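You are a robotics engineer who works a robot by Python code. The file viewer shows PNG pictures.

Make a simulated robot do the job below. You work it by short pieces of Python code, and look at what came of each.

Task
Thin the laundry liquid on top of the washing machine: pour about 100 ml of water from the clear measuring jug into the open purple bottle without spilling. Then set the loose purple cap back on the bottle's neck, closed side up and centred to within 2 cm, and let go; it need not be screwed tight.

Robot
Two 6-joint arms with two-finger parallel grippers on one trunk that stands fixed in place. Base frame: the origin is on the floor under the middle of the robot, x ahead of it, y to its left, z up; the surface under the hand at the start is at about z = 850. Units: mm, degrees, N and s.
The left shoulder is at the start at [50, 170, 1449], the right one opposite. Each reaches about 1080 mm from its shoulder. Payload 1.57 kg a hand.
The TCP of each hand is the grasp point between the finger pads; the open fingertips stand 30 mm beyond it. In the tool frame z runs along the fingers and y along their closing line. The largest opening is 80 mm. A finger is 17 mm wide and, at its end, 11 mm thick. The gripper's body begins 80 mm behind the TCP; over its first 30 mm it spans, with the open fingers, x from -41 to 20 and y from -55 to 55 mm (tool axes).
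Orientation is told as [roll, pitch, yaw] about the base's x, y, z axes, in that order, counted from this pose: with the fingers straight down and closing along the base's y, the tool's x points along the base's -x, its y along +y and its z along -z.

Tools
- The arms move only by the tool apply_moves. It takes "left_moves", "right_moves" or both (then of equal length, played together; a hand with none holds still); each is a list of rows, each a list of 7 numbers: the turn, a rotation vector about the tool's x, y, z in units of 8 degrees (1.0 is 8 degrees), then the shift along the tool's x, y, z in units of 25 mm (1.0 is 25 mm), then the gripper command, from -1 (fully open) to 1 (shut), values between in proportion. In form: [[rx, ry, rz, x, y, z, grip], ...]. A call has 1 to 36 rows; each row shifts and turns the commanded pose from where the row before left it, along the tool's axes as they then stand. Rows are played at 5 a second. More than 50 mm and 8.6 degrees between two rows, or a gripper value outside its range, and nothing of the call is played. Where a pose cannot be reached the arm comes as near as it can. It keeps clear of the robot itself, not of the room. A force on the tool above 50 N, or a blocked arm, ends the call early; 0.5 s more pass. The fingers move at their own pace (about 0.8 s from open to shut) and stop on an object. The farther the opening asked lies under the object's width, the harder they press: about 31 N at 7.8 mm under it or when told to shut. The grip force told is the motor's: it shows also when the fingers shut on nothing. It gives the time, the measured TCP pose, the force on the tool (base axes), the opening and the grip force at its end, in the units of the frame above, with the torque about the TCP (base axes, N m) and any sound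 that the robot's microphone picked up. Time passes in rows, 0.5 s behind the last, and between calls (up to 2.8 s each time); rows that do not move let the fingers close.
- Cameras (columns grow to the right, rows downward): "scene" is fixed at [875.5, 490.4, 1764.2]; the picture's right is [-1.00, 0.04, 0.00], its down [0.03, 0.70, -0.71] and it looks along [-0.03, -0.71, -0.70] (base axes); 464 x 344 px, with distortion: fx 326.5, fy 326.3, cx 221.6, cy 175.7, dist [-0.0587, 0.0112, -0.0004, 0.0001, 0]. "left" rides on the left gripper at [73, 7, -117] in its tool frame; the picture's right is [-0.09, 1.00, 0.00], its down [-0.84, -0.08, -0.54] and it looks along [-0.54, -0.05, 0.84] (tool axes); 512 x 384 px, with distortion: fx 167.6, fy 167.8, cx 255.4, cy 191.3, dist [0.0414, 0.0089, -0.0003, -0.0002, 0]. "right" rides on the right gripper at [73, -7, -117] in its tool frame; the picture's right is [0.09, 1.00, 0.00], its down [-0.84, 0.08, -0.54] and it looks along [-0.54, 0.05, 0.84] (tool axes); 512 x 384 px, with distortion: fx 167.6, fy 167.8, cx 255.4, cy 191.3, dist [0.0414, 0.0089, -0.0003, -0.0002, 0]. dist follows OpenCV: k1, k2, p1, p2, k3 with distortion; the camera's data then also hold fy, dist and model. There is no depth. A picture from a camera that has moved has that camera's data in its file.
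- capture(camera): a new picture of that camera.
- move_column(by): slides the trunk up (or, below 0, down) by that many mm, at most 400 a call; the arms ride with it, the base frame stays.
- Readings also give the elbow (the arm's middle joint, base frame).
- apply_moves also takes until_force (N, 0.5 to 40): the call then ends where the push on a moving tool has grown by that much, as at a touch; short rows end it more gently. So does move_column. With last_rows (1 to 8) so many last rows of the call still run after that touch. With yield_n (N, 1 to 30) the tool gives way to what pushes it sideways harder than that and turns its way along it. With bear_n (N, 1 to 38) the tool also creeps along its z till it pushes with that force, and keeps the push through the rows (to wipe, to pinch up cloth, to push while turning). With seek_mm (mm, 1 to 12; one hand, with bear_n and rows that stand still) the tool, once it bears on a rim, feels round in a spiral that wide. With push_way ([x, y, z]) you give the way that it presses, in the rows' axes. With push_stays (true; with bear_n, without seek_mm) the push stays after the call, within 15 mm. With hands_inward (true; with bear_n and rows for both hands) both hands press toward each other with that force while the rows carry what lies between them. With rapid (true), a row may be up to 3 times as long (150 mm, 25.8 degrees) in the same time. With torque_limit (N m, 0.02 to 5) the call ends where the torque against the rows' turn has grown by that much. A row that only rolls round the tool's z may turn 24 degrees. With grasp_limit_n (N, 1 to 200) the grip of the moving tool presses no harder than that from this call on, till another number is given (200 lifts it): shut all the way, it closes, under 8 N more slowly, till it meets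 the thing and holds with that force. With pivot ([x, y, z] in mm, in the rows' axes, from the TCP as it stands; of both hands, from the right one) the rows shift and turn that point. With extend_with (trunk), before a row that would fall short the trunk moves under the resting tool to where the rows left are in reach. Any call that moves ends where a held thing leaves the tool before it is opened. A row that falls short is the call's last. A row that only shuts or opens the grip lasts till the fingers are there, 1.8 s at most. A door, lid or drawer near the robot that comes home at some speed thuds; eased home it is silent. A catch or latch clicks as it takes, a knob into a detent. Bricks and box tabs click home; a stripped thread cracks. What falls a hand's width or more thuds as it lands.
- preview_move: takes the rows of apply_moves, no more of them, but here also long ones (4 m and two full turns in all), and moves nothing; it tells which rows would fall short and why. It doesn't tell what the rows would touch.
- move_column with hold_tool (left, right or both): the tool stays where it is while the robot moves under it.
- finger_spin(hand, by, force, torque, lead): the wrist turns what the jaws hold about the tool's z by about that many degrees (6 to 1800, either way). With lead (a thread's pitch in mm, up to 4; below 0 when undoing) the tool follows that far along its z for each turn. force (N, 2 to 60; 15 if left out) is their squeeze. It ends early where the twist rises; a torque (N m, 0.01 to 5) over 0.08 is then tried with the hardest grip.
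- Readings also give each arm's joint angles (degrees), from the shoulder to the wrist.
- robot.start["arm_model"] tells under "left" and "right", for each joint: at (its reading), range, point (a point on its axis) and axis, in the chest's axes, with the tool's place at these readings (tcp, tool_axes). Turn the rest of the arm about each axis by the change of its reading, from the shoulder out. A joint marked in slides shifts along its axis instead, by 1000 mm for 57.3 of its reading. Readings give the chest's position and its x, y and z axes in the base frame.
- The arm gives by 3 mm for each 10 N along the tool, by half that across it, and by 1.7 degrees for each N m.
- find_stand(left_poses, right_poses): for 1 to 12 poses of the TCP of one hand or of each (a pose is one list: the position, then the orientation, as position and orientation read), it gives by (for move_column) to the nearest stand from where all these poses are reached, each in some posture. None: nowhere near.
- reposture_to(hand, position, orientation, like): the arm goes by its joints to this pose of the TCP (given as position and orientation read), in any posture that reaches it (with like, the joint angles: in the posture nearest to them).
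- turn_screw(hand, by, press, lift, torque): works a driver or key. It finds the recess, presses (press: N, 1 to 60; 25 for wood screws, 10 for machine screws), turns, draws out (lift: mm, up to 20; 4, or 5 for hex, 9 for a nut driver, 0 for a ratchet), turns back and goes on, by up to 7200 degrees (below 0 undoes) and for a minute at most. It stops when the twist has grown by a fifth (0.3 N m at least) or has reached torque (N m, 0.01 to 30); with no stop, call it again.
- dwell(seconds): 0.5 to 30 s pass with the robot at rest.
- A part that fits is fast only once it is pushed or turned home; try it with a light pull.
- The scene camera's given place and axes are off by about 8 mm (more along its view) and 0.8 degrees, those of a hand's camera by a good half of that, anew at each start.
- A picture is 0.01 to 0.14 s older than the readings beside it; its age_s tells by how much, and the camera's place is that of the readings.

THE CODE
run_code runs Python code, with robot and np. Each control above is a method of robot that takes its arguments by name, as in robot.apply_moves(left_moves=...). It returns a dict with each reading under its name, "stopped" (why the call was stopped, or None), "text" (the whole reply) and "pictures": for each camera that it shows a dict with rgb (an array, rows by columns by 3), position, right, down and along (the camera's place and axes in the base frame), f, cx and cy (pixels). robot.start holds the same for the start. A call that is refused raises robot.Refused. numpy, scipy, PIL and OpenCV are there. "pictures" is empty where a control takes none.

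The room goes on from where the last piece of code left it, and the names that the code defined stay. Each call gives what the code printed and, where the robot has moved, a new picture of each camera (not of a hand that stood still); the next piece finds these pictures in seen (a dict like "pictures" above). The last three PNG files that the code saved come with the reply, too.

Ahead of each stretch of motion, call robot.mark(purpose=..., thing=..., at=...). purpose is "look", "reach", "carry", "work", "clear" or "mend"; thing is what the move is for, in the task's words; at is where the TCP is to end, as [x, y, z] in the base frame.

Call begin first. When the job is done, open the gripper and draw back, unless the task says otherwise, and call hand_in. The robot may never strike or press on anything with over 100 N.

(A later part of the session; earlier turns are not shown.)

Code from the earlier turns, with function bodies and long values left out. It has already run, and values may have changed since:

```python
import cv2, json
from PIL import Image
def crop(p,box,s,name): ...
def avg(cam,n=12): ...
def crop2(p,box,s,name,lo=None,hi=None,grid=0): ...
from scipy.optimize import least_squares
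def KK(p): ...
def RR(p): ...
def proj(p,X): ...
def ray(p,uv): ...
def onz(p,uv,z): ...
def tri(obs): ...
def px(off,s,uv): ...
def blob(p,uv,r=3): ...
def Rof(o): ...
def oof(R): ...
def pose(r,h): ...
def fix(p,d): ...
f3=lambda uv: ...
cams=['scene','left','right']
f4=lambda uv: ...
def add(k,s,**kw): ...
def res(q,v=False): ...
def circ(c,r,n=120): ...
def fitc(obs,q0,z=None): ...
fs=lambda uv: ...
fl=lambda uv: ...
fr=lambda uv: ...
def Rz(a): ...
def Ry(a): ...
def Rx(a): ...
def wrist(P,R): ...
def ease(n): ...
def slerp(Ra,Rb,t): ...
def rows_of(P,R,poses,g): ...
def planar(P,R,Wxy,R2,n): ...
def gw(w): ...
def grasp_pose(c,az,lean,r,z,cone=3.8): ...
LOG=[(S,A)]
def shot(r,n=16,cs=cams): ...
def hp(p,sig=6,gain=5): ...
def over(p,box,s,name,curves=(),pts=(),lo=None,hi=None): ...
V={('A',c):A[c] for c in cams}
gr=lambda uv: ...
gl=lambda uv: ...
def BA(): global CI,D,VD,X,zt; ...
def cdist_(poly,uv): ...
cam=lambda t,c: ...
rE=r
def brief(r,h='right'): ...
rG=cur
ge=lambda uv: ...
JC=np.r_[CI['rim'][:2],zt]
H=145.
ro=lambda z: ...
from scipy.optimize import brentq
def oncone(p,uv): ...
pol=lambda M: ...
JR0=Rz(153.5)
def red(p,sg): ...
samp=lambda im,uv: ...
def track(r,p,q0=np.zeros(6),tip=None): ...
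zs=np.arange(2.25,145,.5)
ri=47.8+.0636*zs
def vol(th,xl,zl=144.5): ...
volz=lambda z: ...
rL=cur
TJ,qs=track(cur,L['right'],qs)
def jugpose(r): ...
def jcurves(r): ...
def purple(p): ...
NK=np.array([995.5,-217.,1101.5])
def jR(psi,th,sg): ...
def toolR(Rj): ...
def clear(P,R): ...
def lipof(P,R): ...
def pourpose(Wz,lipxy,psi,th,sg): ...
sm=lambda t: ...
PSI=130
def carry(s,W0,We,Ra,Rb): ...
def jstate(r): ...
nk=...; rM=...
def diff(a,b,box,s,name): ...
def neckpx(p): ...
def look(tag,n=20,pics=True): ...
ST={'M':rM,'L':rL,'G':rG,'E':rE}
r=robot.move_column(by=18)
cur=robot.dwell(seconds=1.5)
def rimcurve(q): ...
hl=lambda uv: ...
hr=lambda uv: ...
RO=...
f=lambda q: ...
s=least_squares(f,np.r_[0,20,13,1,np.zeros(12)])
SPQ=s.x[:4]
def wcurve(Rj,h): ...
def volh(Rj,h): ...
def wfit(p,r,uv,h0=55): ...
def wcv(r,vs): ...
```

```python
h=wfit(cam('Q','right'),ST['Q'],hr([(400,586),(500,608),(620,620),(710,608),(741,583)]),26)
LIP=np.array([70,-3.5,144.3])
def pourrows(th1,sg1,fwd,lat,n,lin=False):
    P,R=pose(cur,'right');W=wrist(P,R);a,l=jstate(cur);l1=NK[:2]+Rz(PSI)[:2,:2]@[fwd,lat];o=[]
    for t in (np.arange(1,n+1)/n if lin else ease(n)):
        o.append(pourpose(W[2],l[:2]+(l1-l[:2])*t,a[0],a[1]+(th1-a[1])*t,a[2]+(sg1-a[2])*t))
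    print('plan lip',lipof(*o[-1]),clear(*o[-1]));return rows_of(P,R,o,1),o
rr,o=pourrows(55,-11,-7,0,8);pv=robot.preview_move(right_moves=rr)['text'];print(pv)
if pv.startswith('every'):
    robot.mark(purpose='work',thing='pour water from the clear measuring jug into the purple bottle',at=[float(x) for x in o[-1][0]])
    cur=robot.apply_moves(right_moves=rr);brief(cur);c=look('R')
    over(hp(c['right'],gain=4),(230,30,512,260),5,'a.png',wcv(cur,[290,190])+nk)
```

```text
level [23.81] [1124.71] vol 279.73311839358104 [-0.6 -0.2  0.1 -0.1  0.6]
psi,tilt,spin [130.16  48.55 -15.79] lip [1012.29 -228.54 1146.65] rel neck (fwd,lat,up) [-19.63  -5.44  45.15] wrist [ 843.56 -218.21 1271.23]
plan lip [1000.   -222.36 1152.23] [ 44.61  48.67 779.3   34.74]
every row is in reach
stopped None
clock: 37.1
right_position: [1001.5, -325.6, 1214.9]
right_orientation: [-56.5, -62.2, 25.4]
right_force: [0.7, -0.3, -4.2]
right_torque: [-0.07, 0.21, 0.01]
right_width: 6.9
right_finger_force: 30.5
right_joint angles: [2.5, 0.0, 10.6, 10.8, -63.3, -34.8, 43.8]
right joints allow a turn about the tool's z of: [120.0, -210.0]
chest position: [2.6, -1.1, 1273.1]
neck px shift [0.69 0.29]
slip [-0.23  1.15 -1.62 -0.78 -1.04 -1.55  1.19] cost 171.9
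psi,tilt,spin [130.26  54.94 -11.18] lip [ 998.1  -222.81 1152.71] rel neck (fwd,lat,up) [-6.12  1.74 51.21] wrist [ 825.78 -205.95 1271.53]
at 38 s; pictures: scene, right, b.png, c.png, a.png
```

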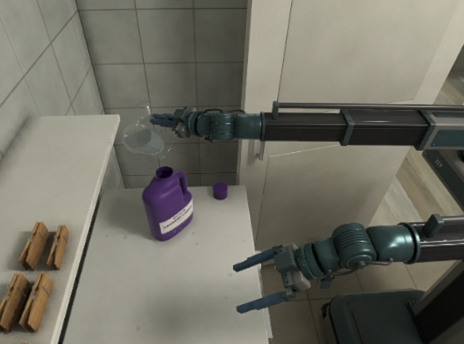

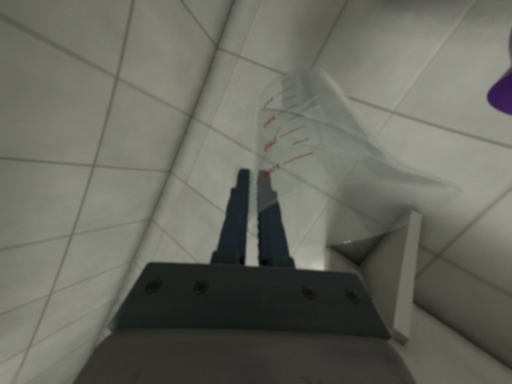

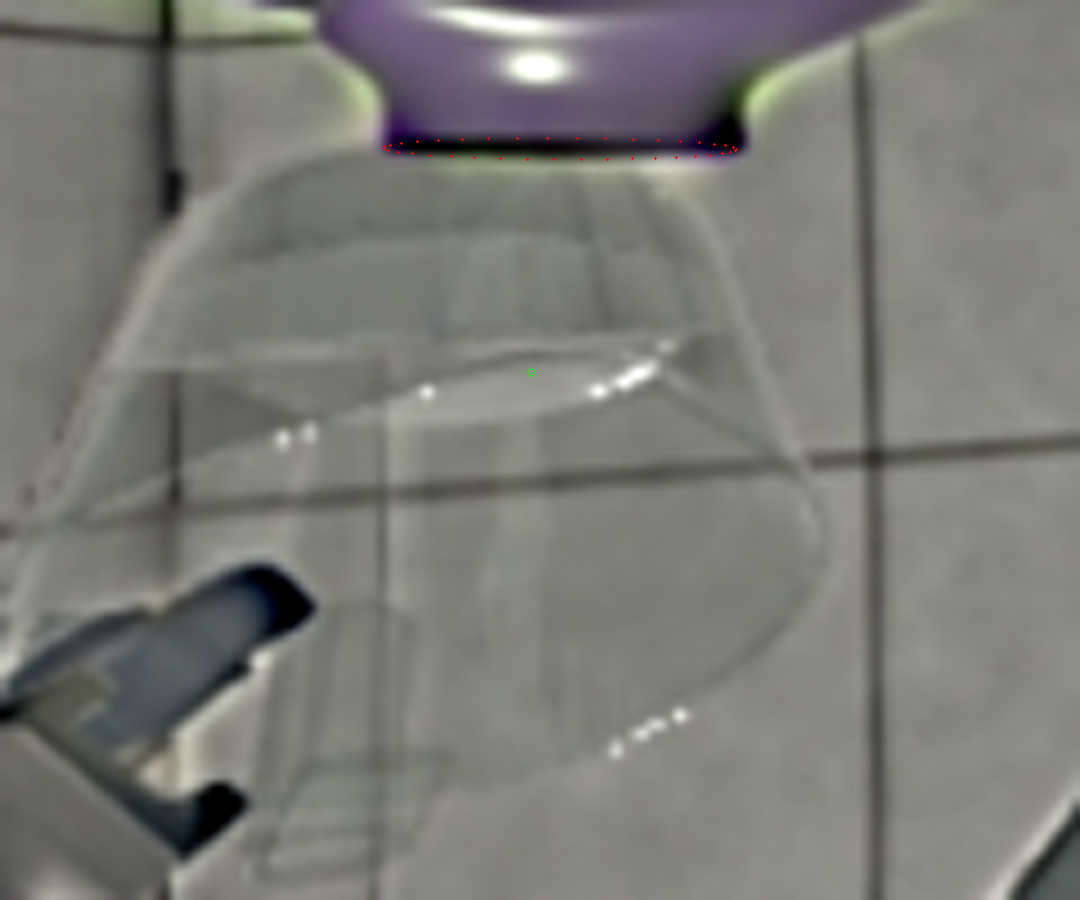

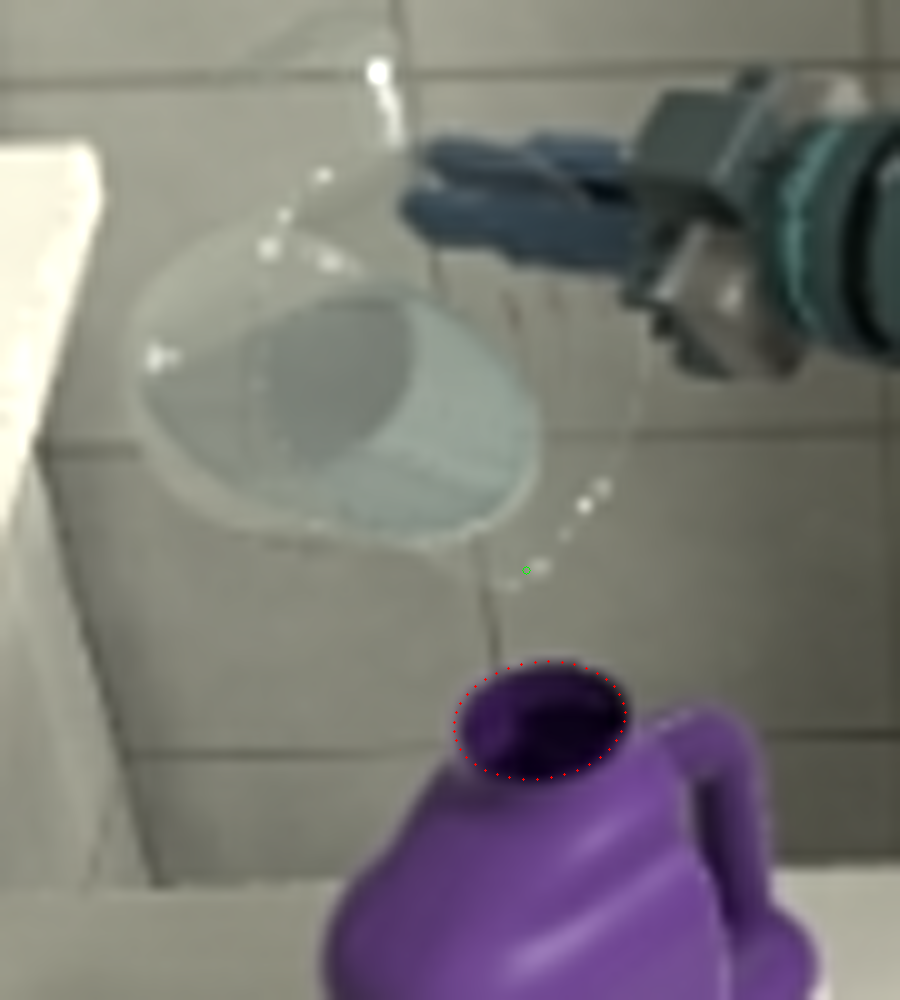

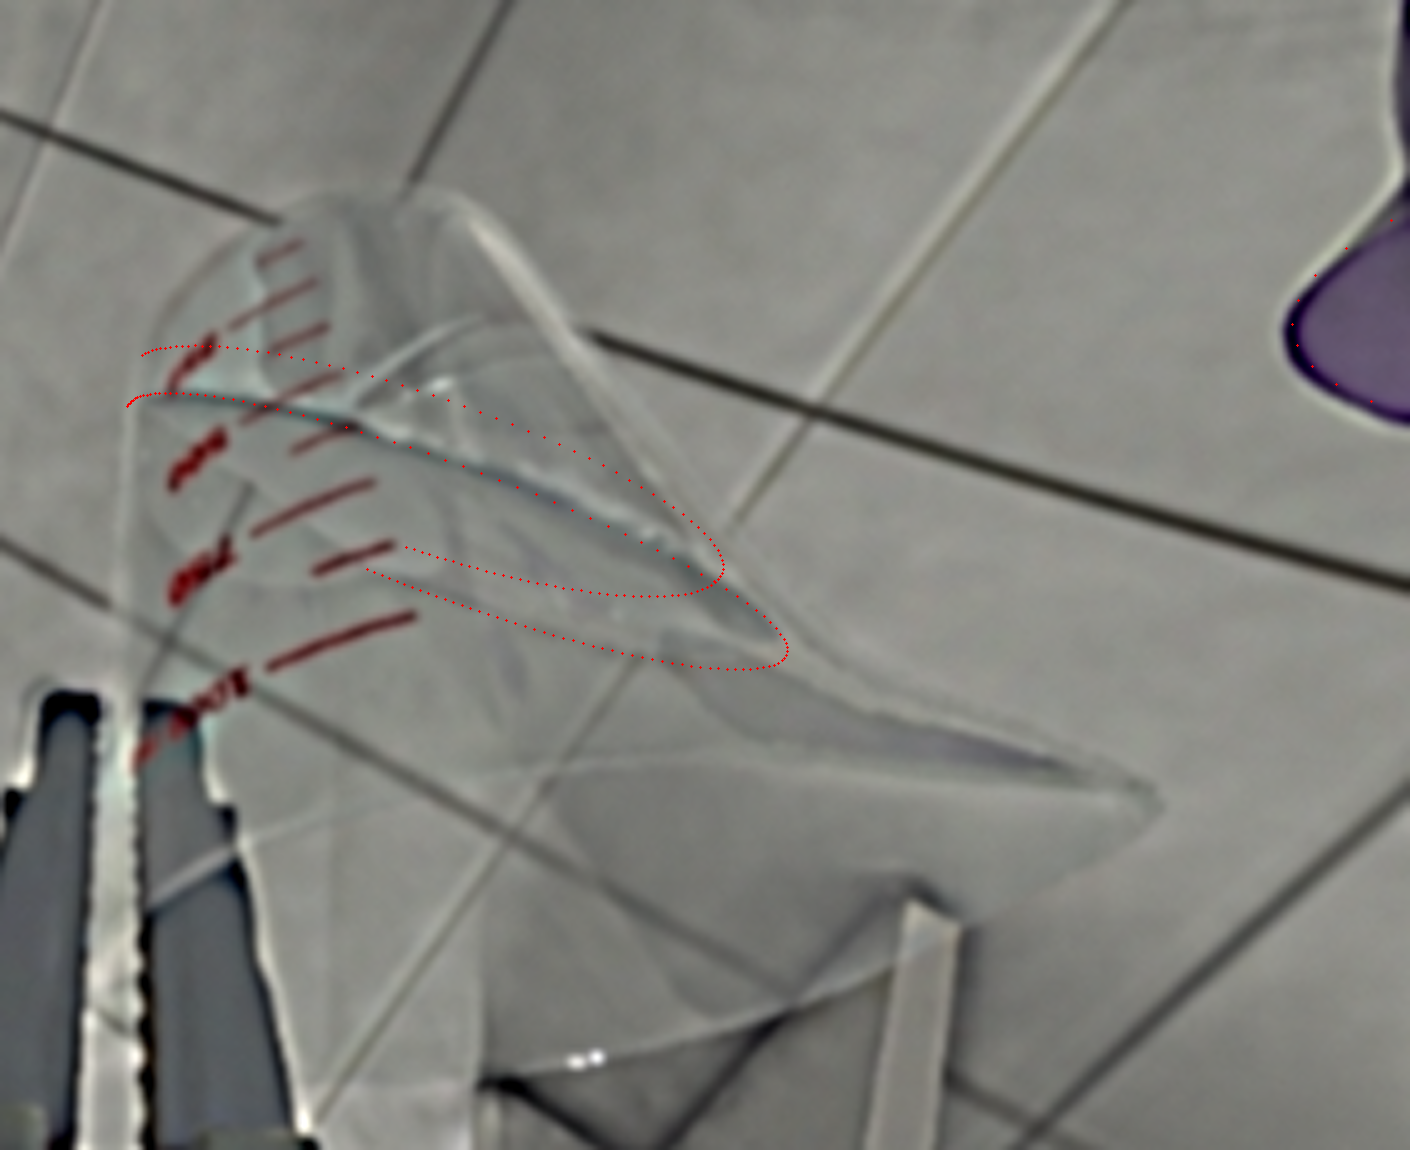

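```python
def pourstep(tag,th,sg,fwd,lat,n):
    global cur,c,inst
    rr,o=pourrows(th,sg,fwd,lat,n);pv=robot.preview_move(right_moves=rr)['text'];assert pv.startswith('every'),pv
    robot.mark(purpose='work',thing='pour water from the clear measuring jug into the purple bottle',at=[float(x) for x in o[-1][0]])
    cur=robot.apply_moves(right_moves=rr+[[0,0,0,0,0,0,1]]*3);brief(cur)
    inst=dict(cur['pictures'])
    if 'left' not in inst: inst['left']=robot.capture(camera='left')['pictures']['left']
    c=look(tag,pics=False)
    over(hp(c['right'],gain=4),(230,30,512,260),5,'a.png',wcv(cur,[285,185])+nk)
    def panel(s):
        return np.hstack([crop2(s['right'],(380,70,512,220),4,None,20,170),crop2(s['left'],(35,165,110,240),8,None,20,150),crop2(s['scene'],(130,120,190,195),8,None,0,150)])
    Image.fromarray(np.vstack([panel(inst),panel(c)])).save('b.png')
pourstep('S',60,-4,-6,0,10)
```

```text
psi,tilt,spin [130.26  54.94 -11.18] lip [ 998.1  -222.81 1152.71] rel neck (fwd,lat,up) [-6.12  1.74 51.21] wrist [ 825.78 -205.95 1271.53]
plan lip [ 999.36 -221.6  1151.25] [ 46.71  37.56 779.83  31.98]
stopped None
clock: 40.4
right_position: [1010.8, -313.2, 1227.6]
right_orientation: [-68.0, -57.0, 38.9]
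right_force: [-0.7, -0.5, -3.6]
right_mean force: [-0.22, 0.05, -4.24]
right_torque: [-0.02, 0.24, -0.03]
right_width: 6.9
right_finger_force: 30.9
right_joint angles: [2.1, 0.0, 10.7, 10.9, -67.7, -32.2, 39.8]
right joints allow a turn about the tool's z of: [130.0, -210.0]
chest position: [2.6, -1.2, 1273.1]
neck px shift [2.26 0.52]
slip [ 1.4   0.59 -0.73 -0.8  -1.6  -1.47  1.21] cost 167.3
psi,tilt,spin [130.03  59.98  -4.14] lip [ 999.76 -220.08 1152.42] rel neck (fwd,lat,up) [-5.1  -1.29 50.92] wrist [ 828.92 -197.86 1272.49]
Traceback (most recent call last):
  File "code31", line 13, in <module>
    pourstep('S',60,-4,-6,0,10)
    ~~~~~~~~^^^^^^^^^^^^^^^^^^^
  File "code31", line 12, in pourstep
    Image.fromarray(np.vstack([panel(inst),panel(c)])).save('b.png')
                               ~~~~~^^^^^^
  File "code31", line 11, in panel
    return np.hstack([crop2(s['right'],(380,70,512,220),4,None,20,170),crop2(s['left'],(35,165,110,240),8,None,20,150),crop2(s['scene'],(130,120,190,195),8,None,0,150)])
                            ~^^^^^^^^^
KeyError: 'right'
at 49 s; pictures: scene, right, a.png
```

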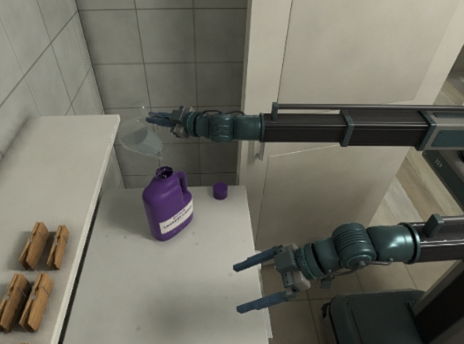

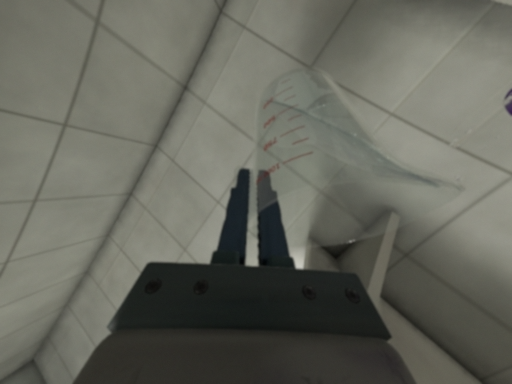

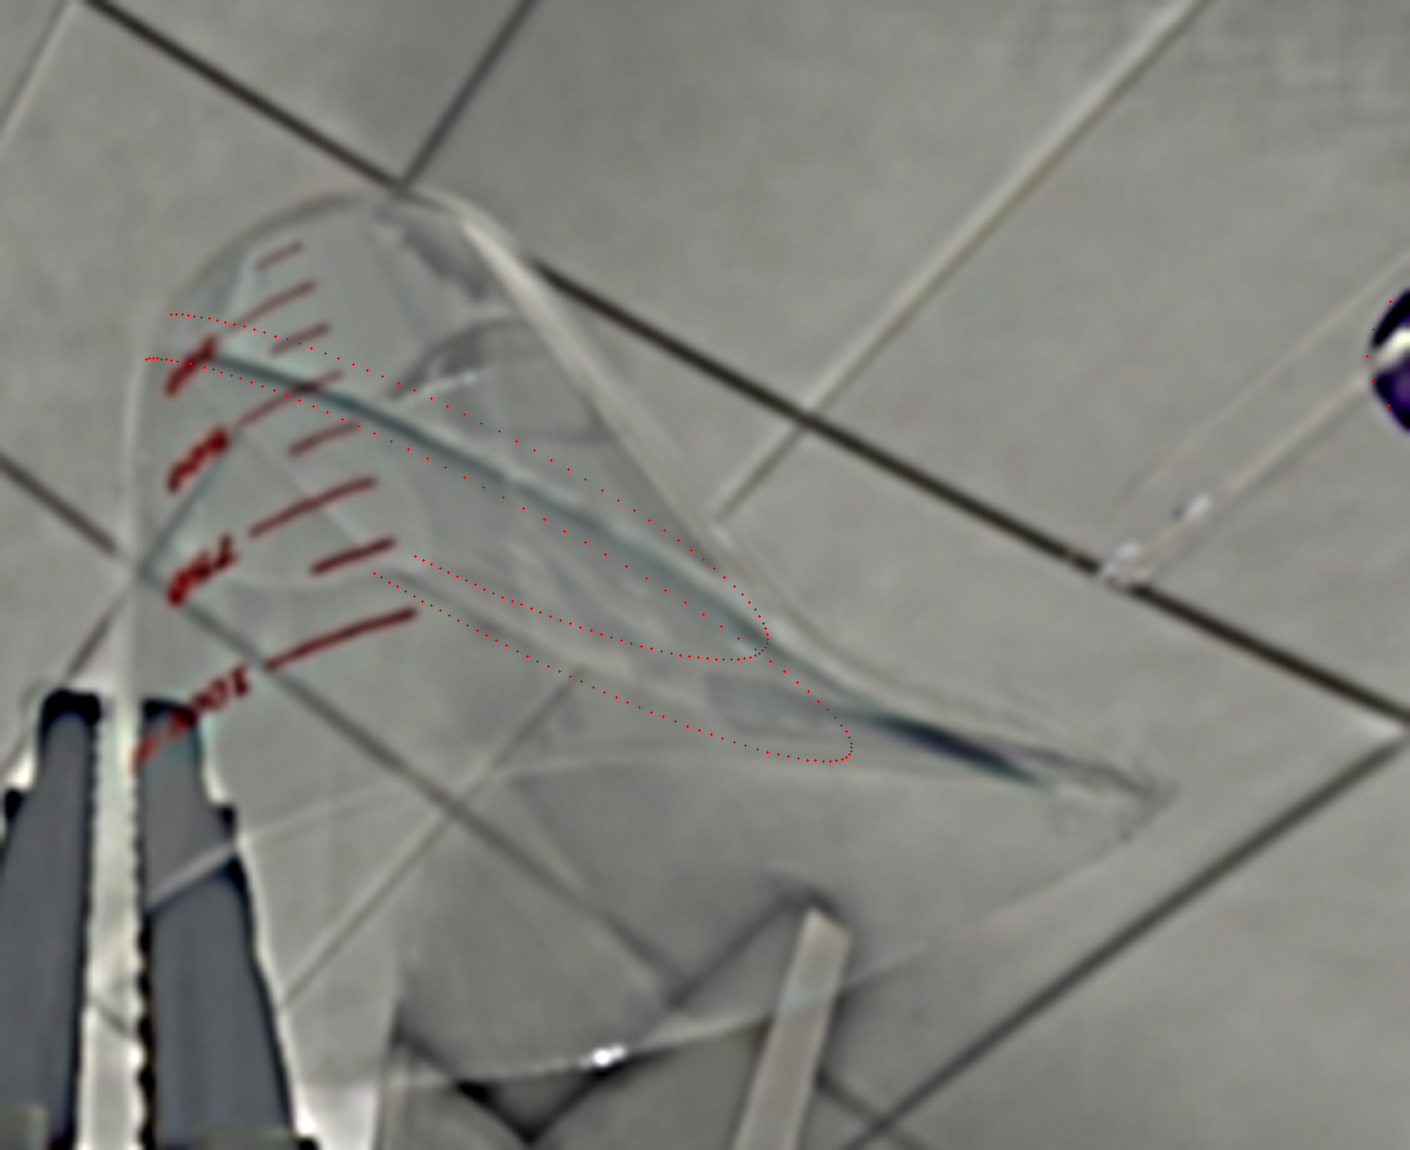

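```python
def panel(s):
    return np.hstack([crop2(s['right'],(380,70,512,220),4,None,20,170),crop2(s['left'],(35,165,110,240),8,None,20,150),crop2(s['scene'],(130,120,190,195),8,None,0,150)])
s2=dict(seen);s2['left']=inst['left']
Image.fromarray(np.vstack([panel(s2),panel(c)])).save('a.png')
crop2(hp(c['scene'],gain=2),(100,100,240,260),8,'b.png')
crop2(hp(c['left'],gain=3),(0,20,180,260),5,'c.png')
```

```text
at 49 s; pictures: a.png, b.png, c.png
```

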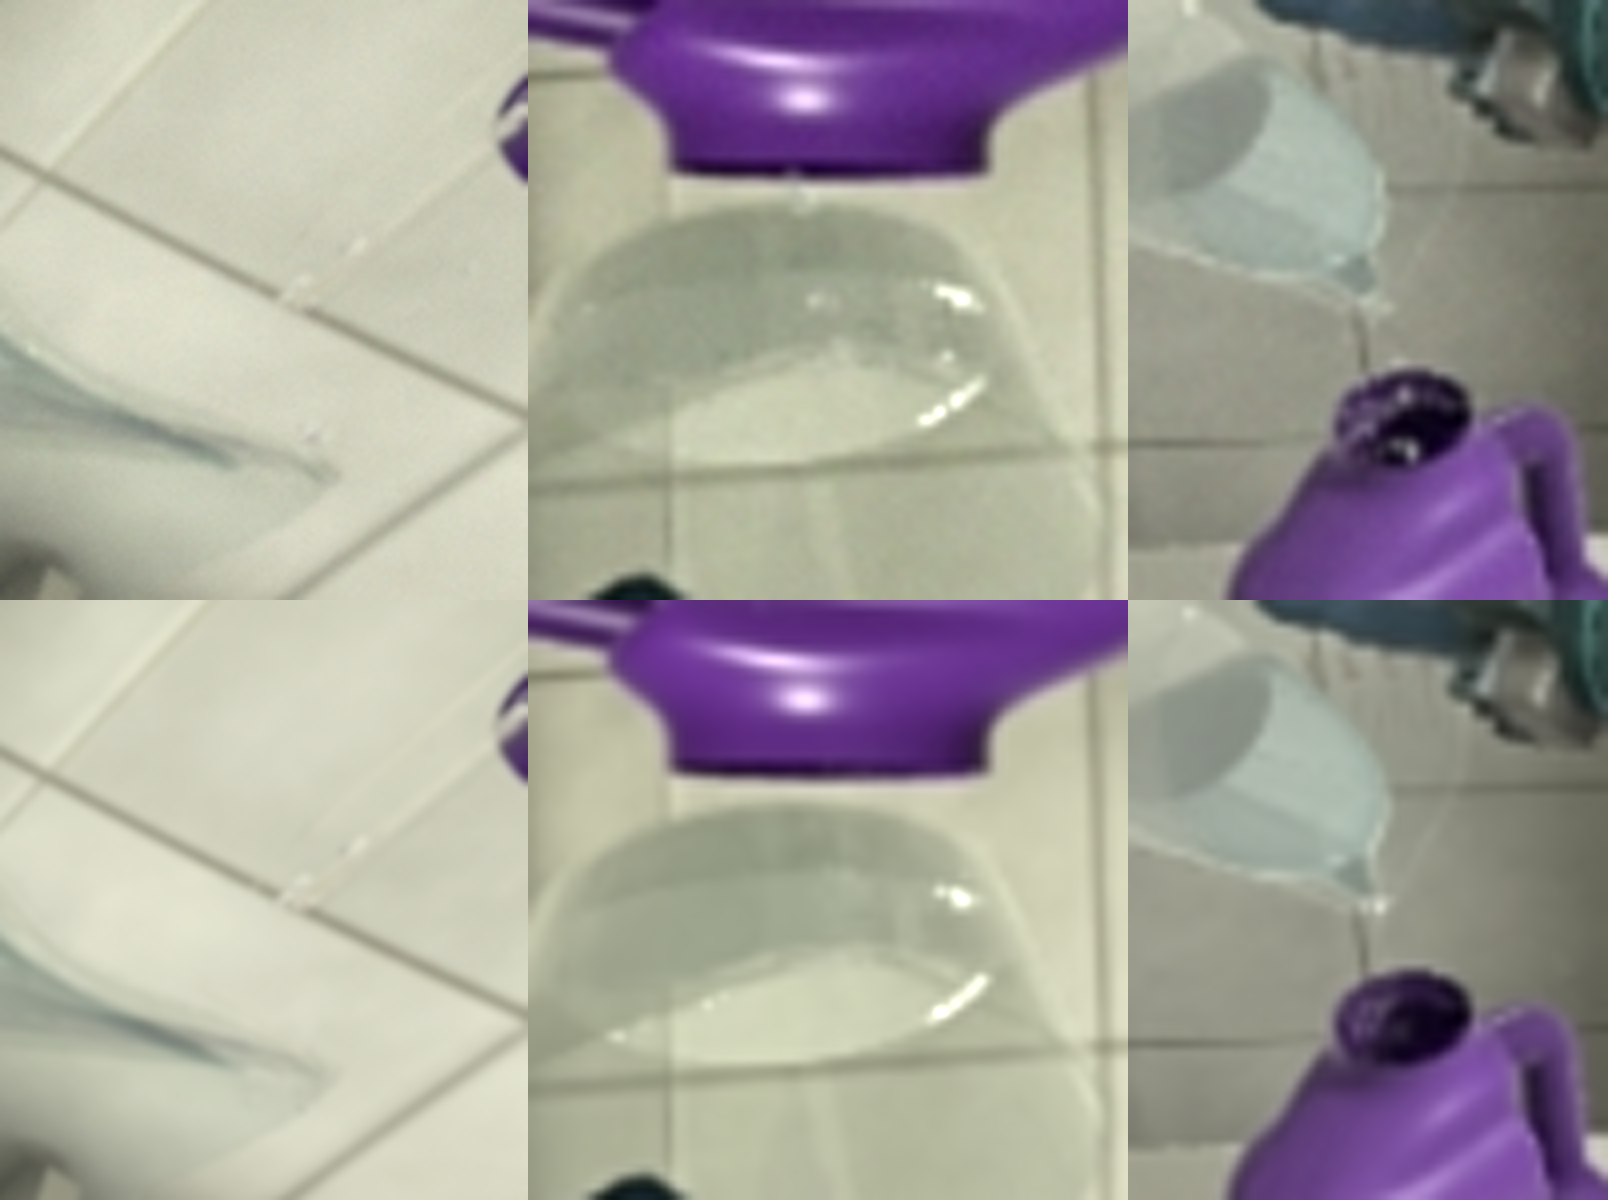

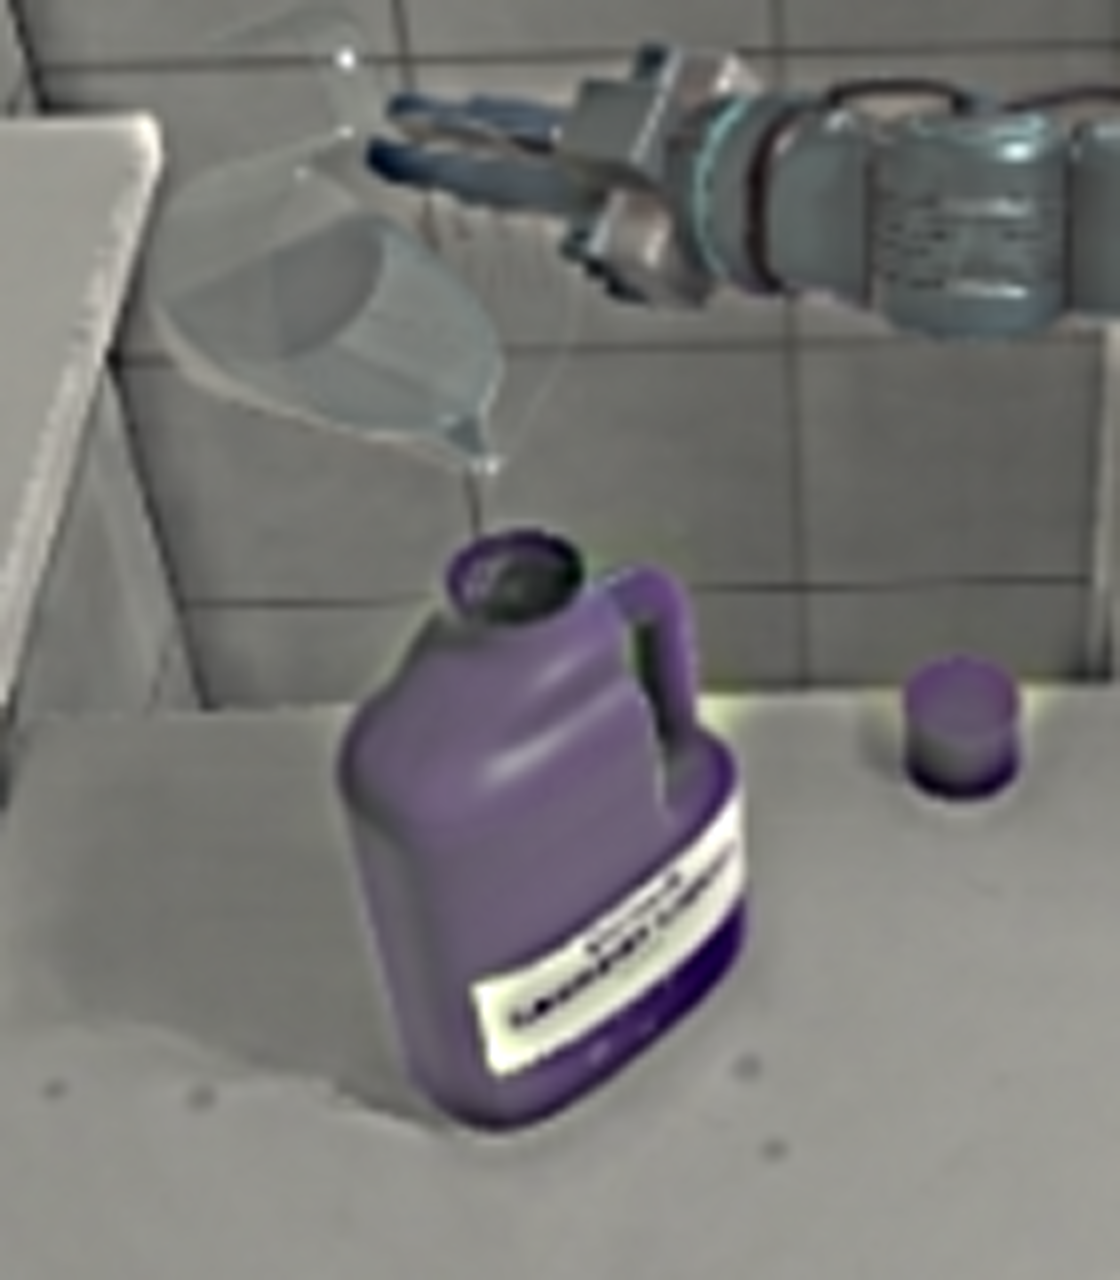

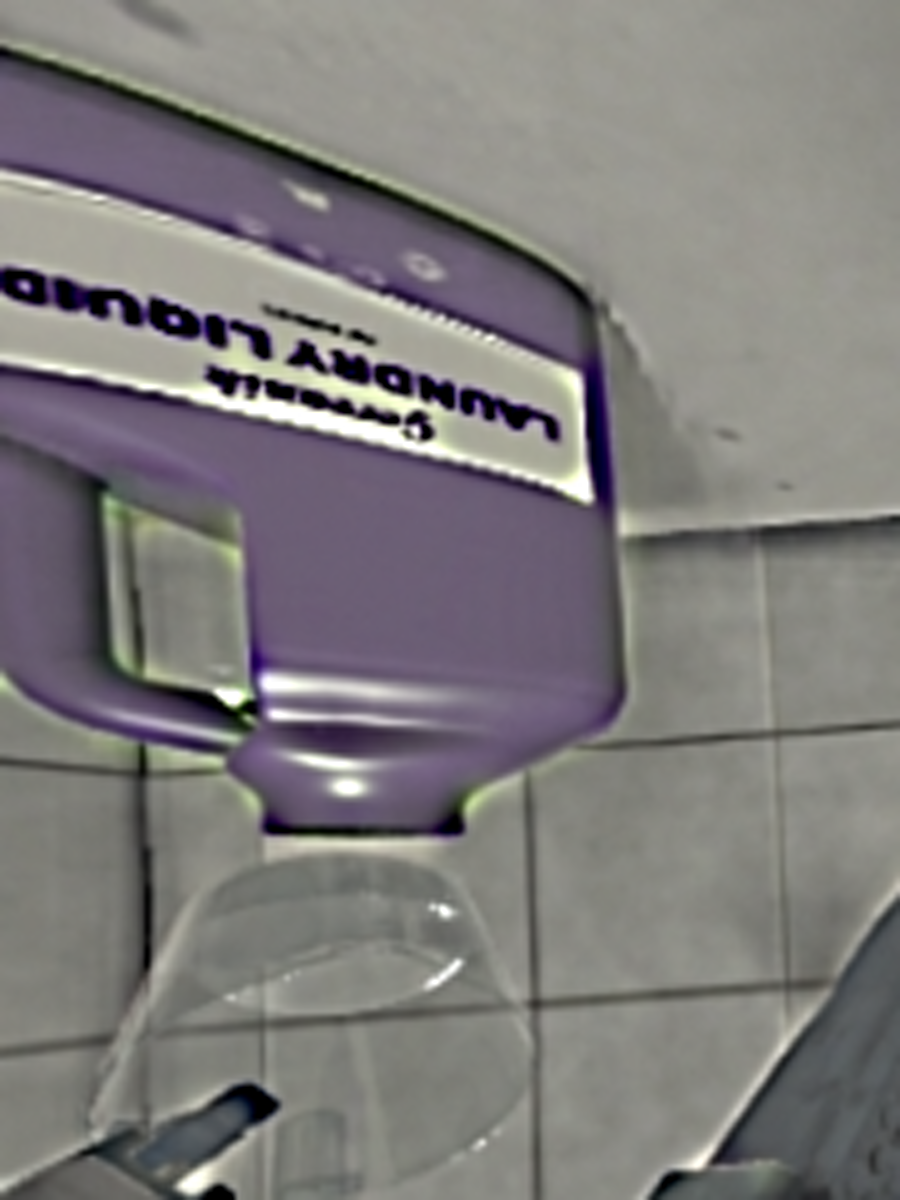

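```python
p=c['right'];Q_=Rz(PSI).T
print('cam rel',Q_@(p['position']-NK))
for uv in [(1105,575),(1128,553),(1120,580),(1195,507),(1375,355),(1405,335),(1140,480),(1400,262),(1165,795)]:
    d=ray(p,hr(uv))[0];o=p['position']-NK;out=[]
    for rr_ in (24,):
        ts=np.roots([d[:2]@d[:2],2*o[:2]@d[:2],o[:2]@o[:2]-rr_**2])
        out+=[Q_@(o+t.real*d) for t in ts]
    print(uv,out,np.iscomplex(ts[0]))
p=c['left'];d=ray(p,px((0,20),5,(228,692)))[0];o=p['position']-NK
for f_ in(20,0,-20,-40):
    t=(f_-(Q_@o)[0])/(Q_@d)[0];print(Q_@(o+t*d))
def sub(a,b,box,s,name,g=6):
    x=np.asarray(a['rgb']).astype(float);y=np.asarray(b['rgb']).astype(float);y=y*np.median(x/(y+1e-3));return crop2({'rgb':128+g*(y-x)},box,s,name)
sub(V['R','left'],V['S','left'],(0,20,180,260),5,'a.png')
sub(V['R','scene'],V['S','scene'],(80,100,260,280),6,'b.png')
crop2(hp(c['right'],gain=7),(420,60,512,210),8,'c.png')
```

```text
cam rel [ 27.04 130.82  85.08]
(1105, 575) [array([-23.95,   1.48,  26.87]), array([-18.52,  15.27,  33.07])] False
(1128, 553) [array([-23.92,   1.95,  24.36]), array([-18.78,  14.94,  30.48])] False
(1120, 580) [array([-23.92,  -1.97,  25.51]), array([-16.46,  17.46,  34.23])] False
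(1195, 507) [array([-24.  ,  -0.46,  17.33]), array([-17.38,  16.55,  26.11])] False
(1375, 355) [array([-24.  ,  -0.27,   0.82]), array([-17.5 ,  16.43,  11.56])] False
(1405, 335) [array([-23.98,  -1.05,  -1.67]), array([-17.03,  16.91,  10.15])] False
(1140, 480) [array([-24.9 ,  10.77,  21.27]), array([-24.9 ,  10.77,  21.27])] True
(1400, 262) [array([-24.5 ,  10.49,  -0.66]), array([-24.5 ,  10.49,  -0.66])] True
(1165, 795) [array([-11.11, -21.27,  39.49]), array([ 0.24, 24.  , 53.06])] False
[ 20.    30.4  -49.67]
[  0.    31.31 -53.67]
[-20.    32.22 -57.66]
[-40.    33.12 -61.65]
at 49 s; pictures: a.png, b.png, c.png
```

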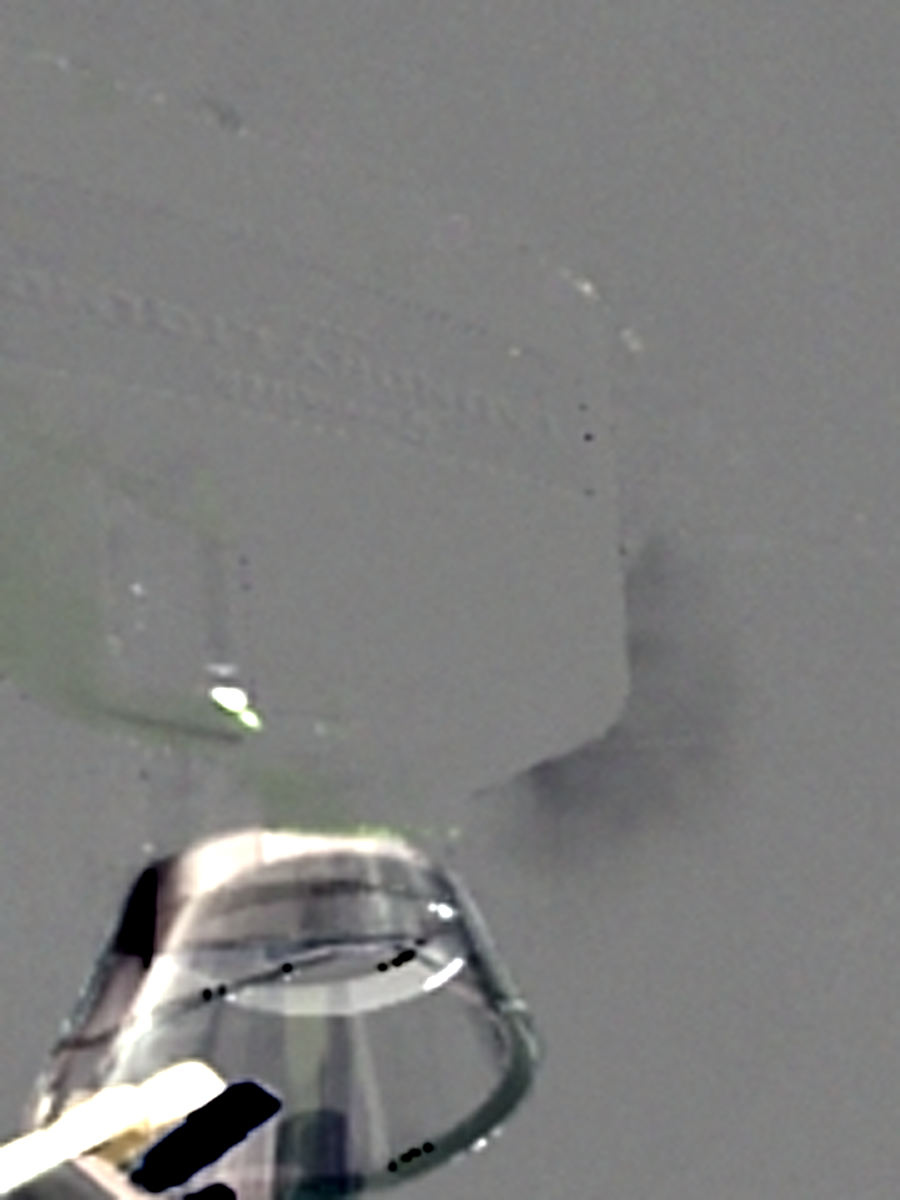

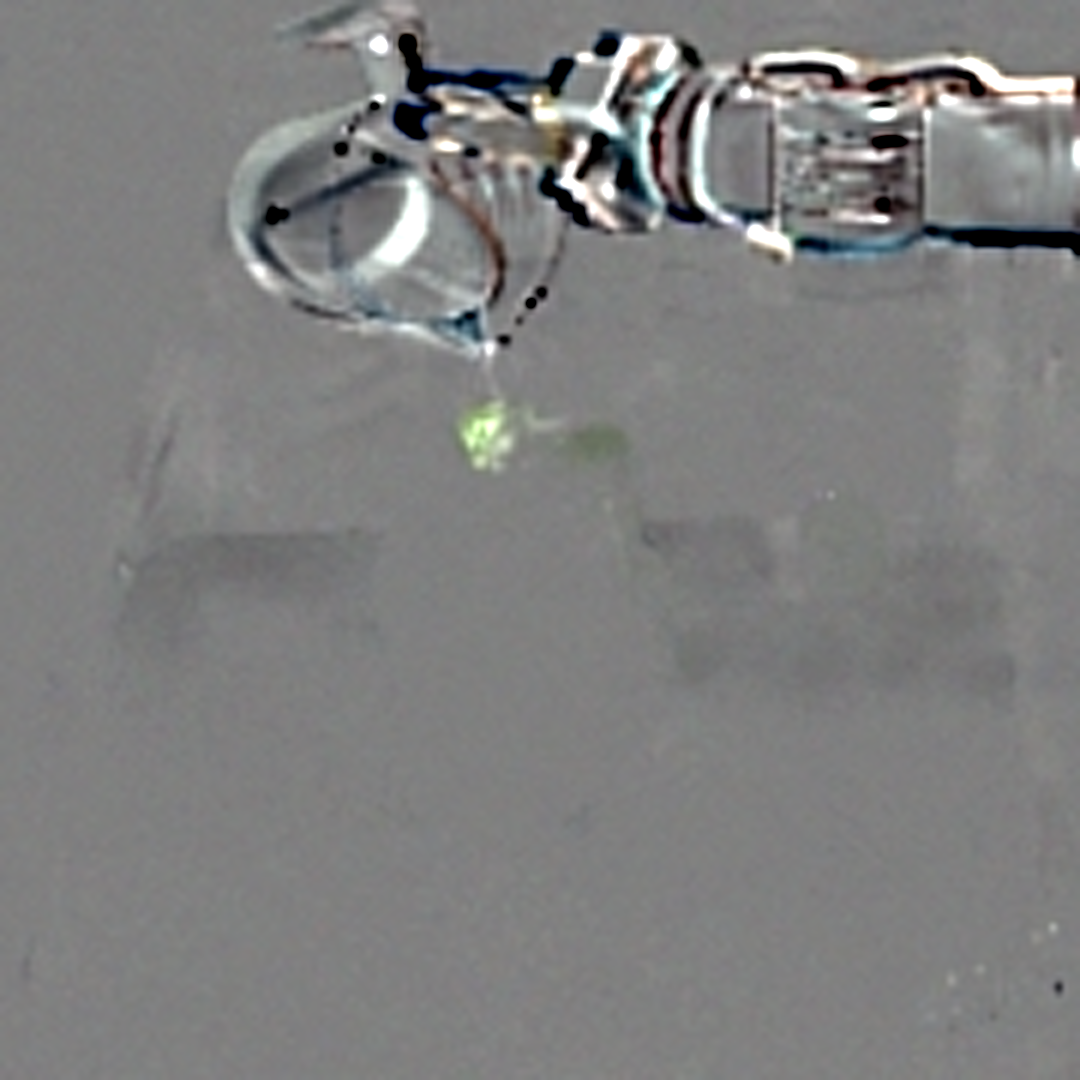

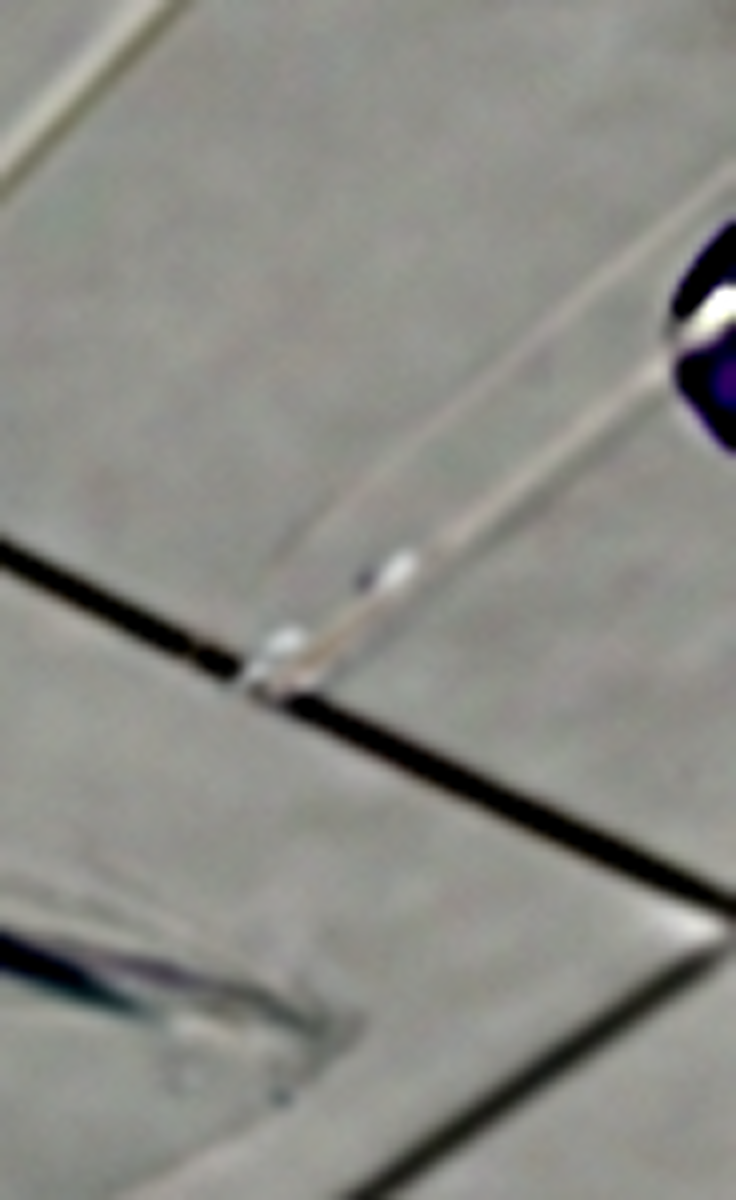

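```python
fr_=[]
for i in range(4):
    fr_.append({k:robot.capture(camera=k)['pictures'][k] for k in cams})
a=np.vstack([panel(s) for s in fr_[:2]]);Image.fromarray(a).save('a.png')
a=np.vstack([panel(s) for s in fr_[2:]]);Image.fromarray(a).save('b.png')
x=inst['left']['rgb'].astype(np.float32);y=V['S','left']['rgb'].astype(np.float32);y*=np.median(x/(y+1e-3))
crop2({'rgb':128+8*cv2.GaussianBlur(x-y,(0,0),.6)},(30,140,115,240),11,'c.png')
```

```text
at 54 s; pictures: a.png, b.png, c.png
```

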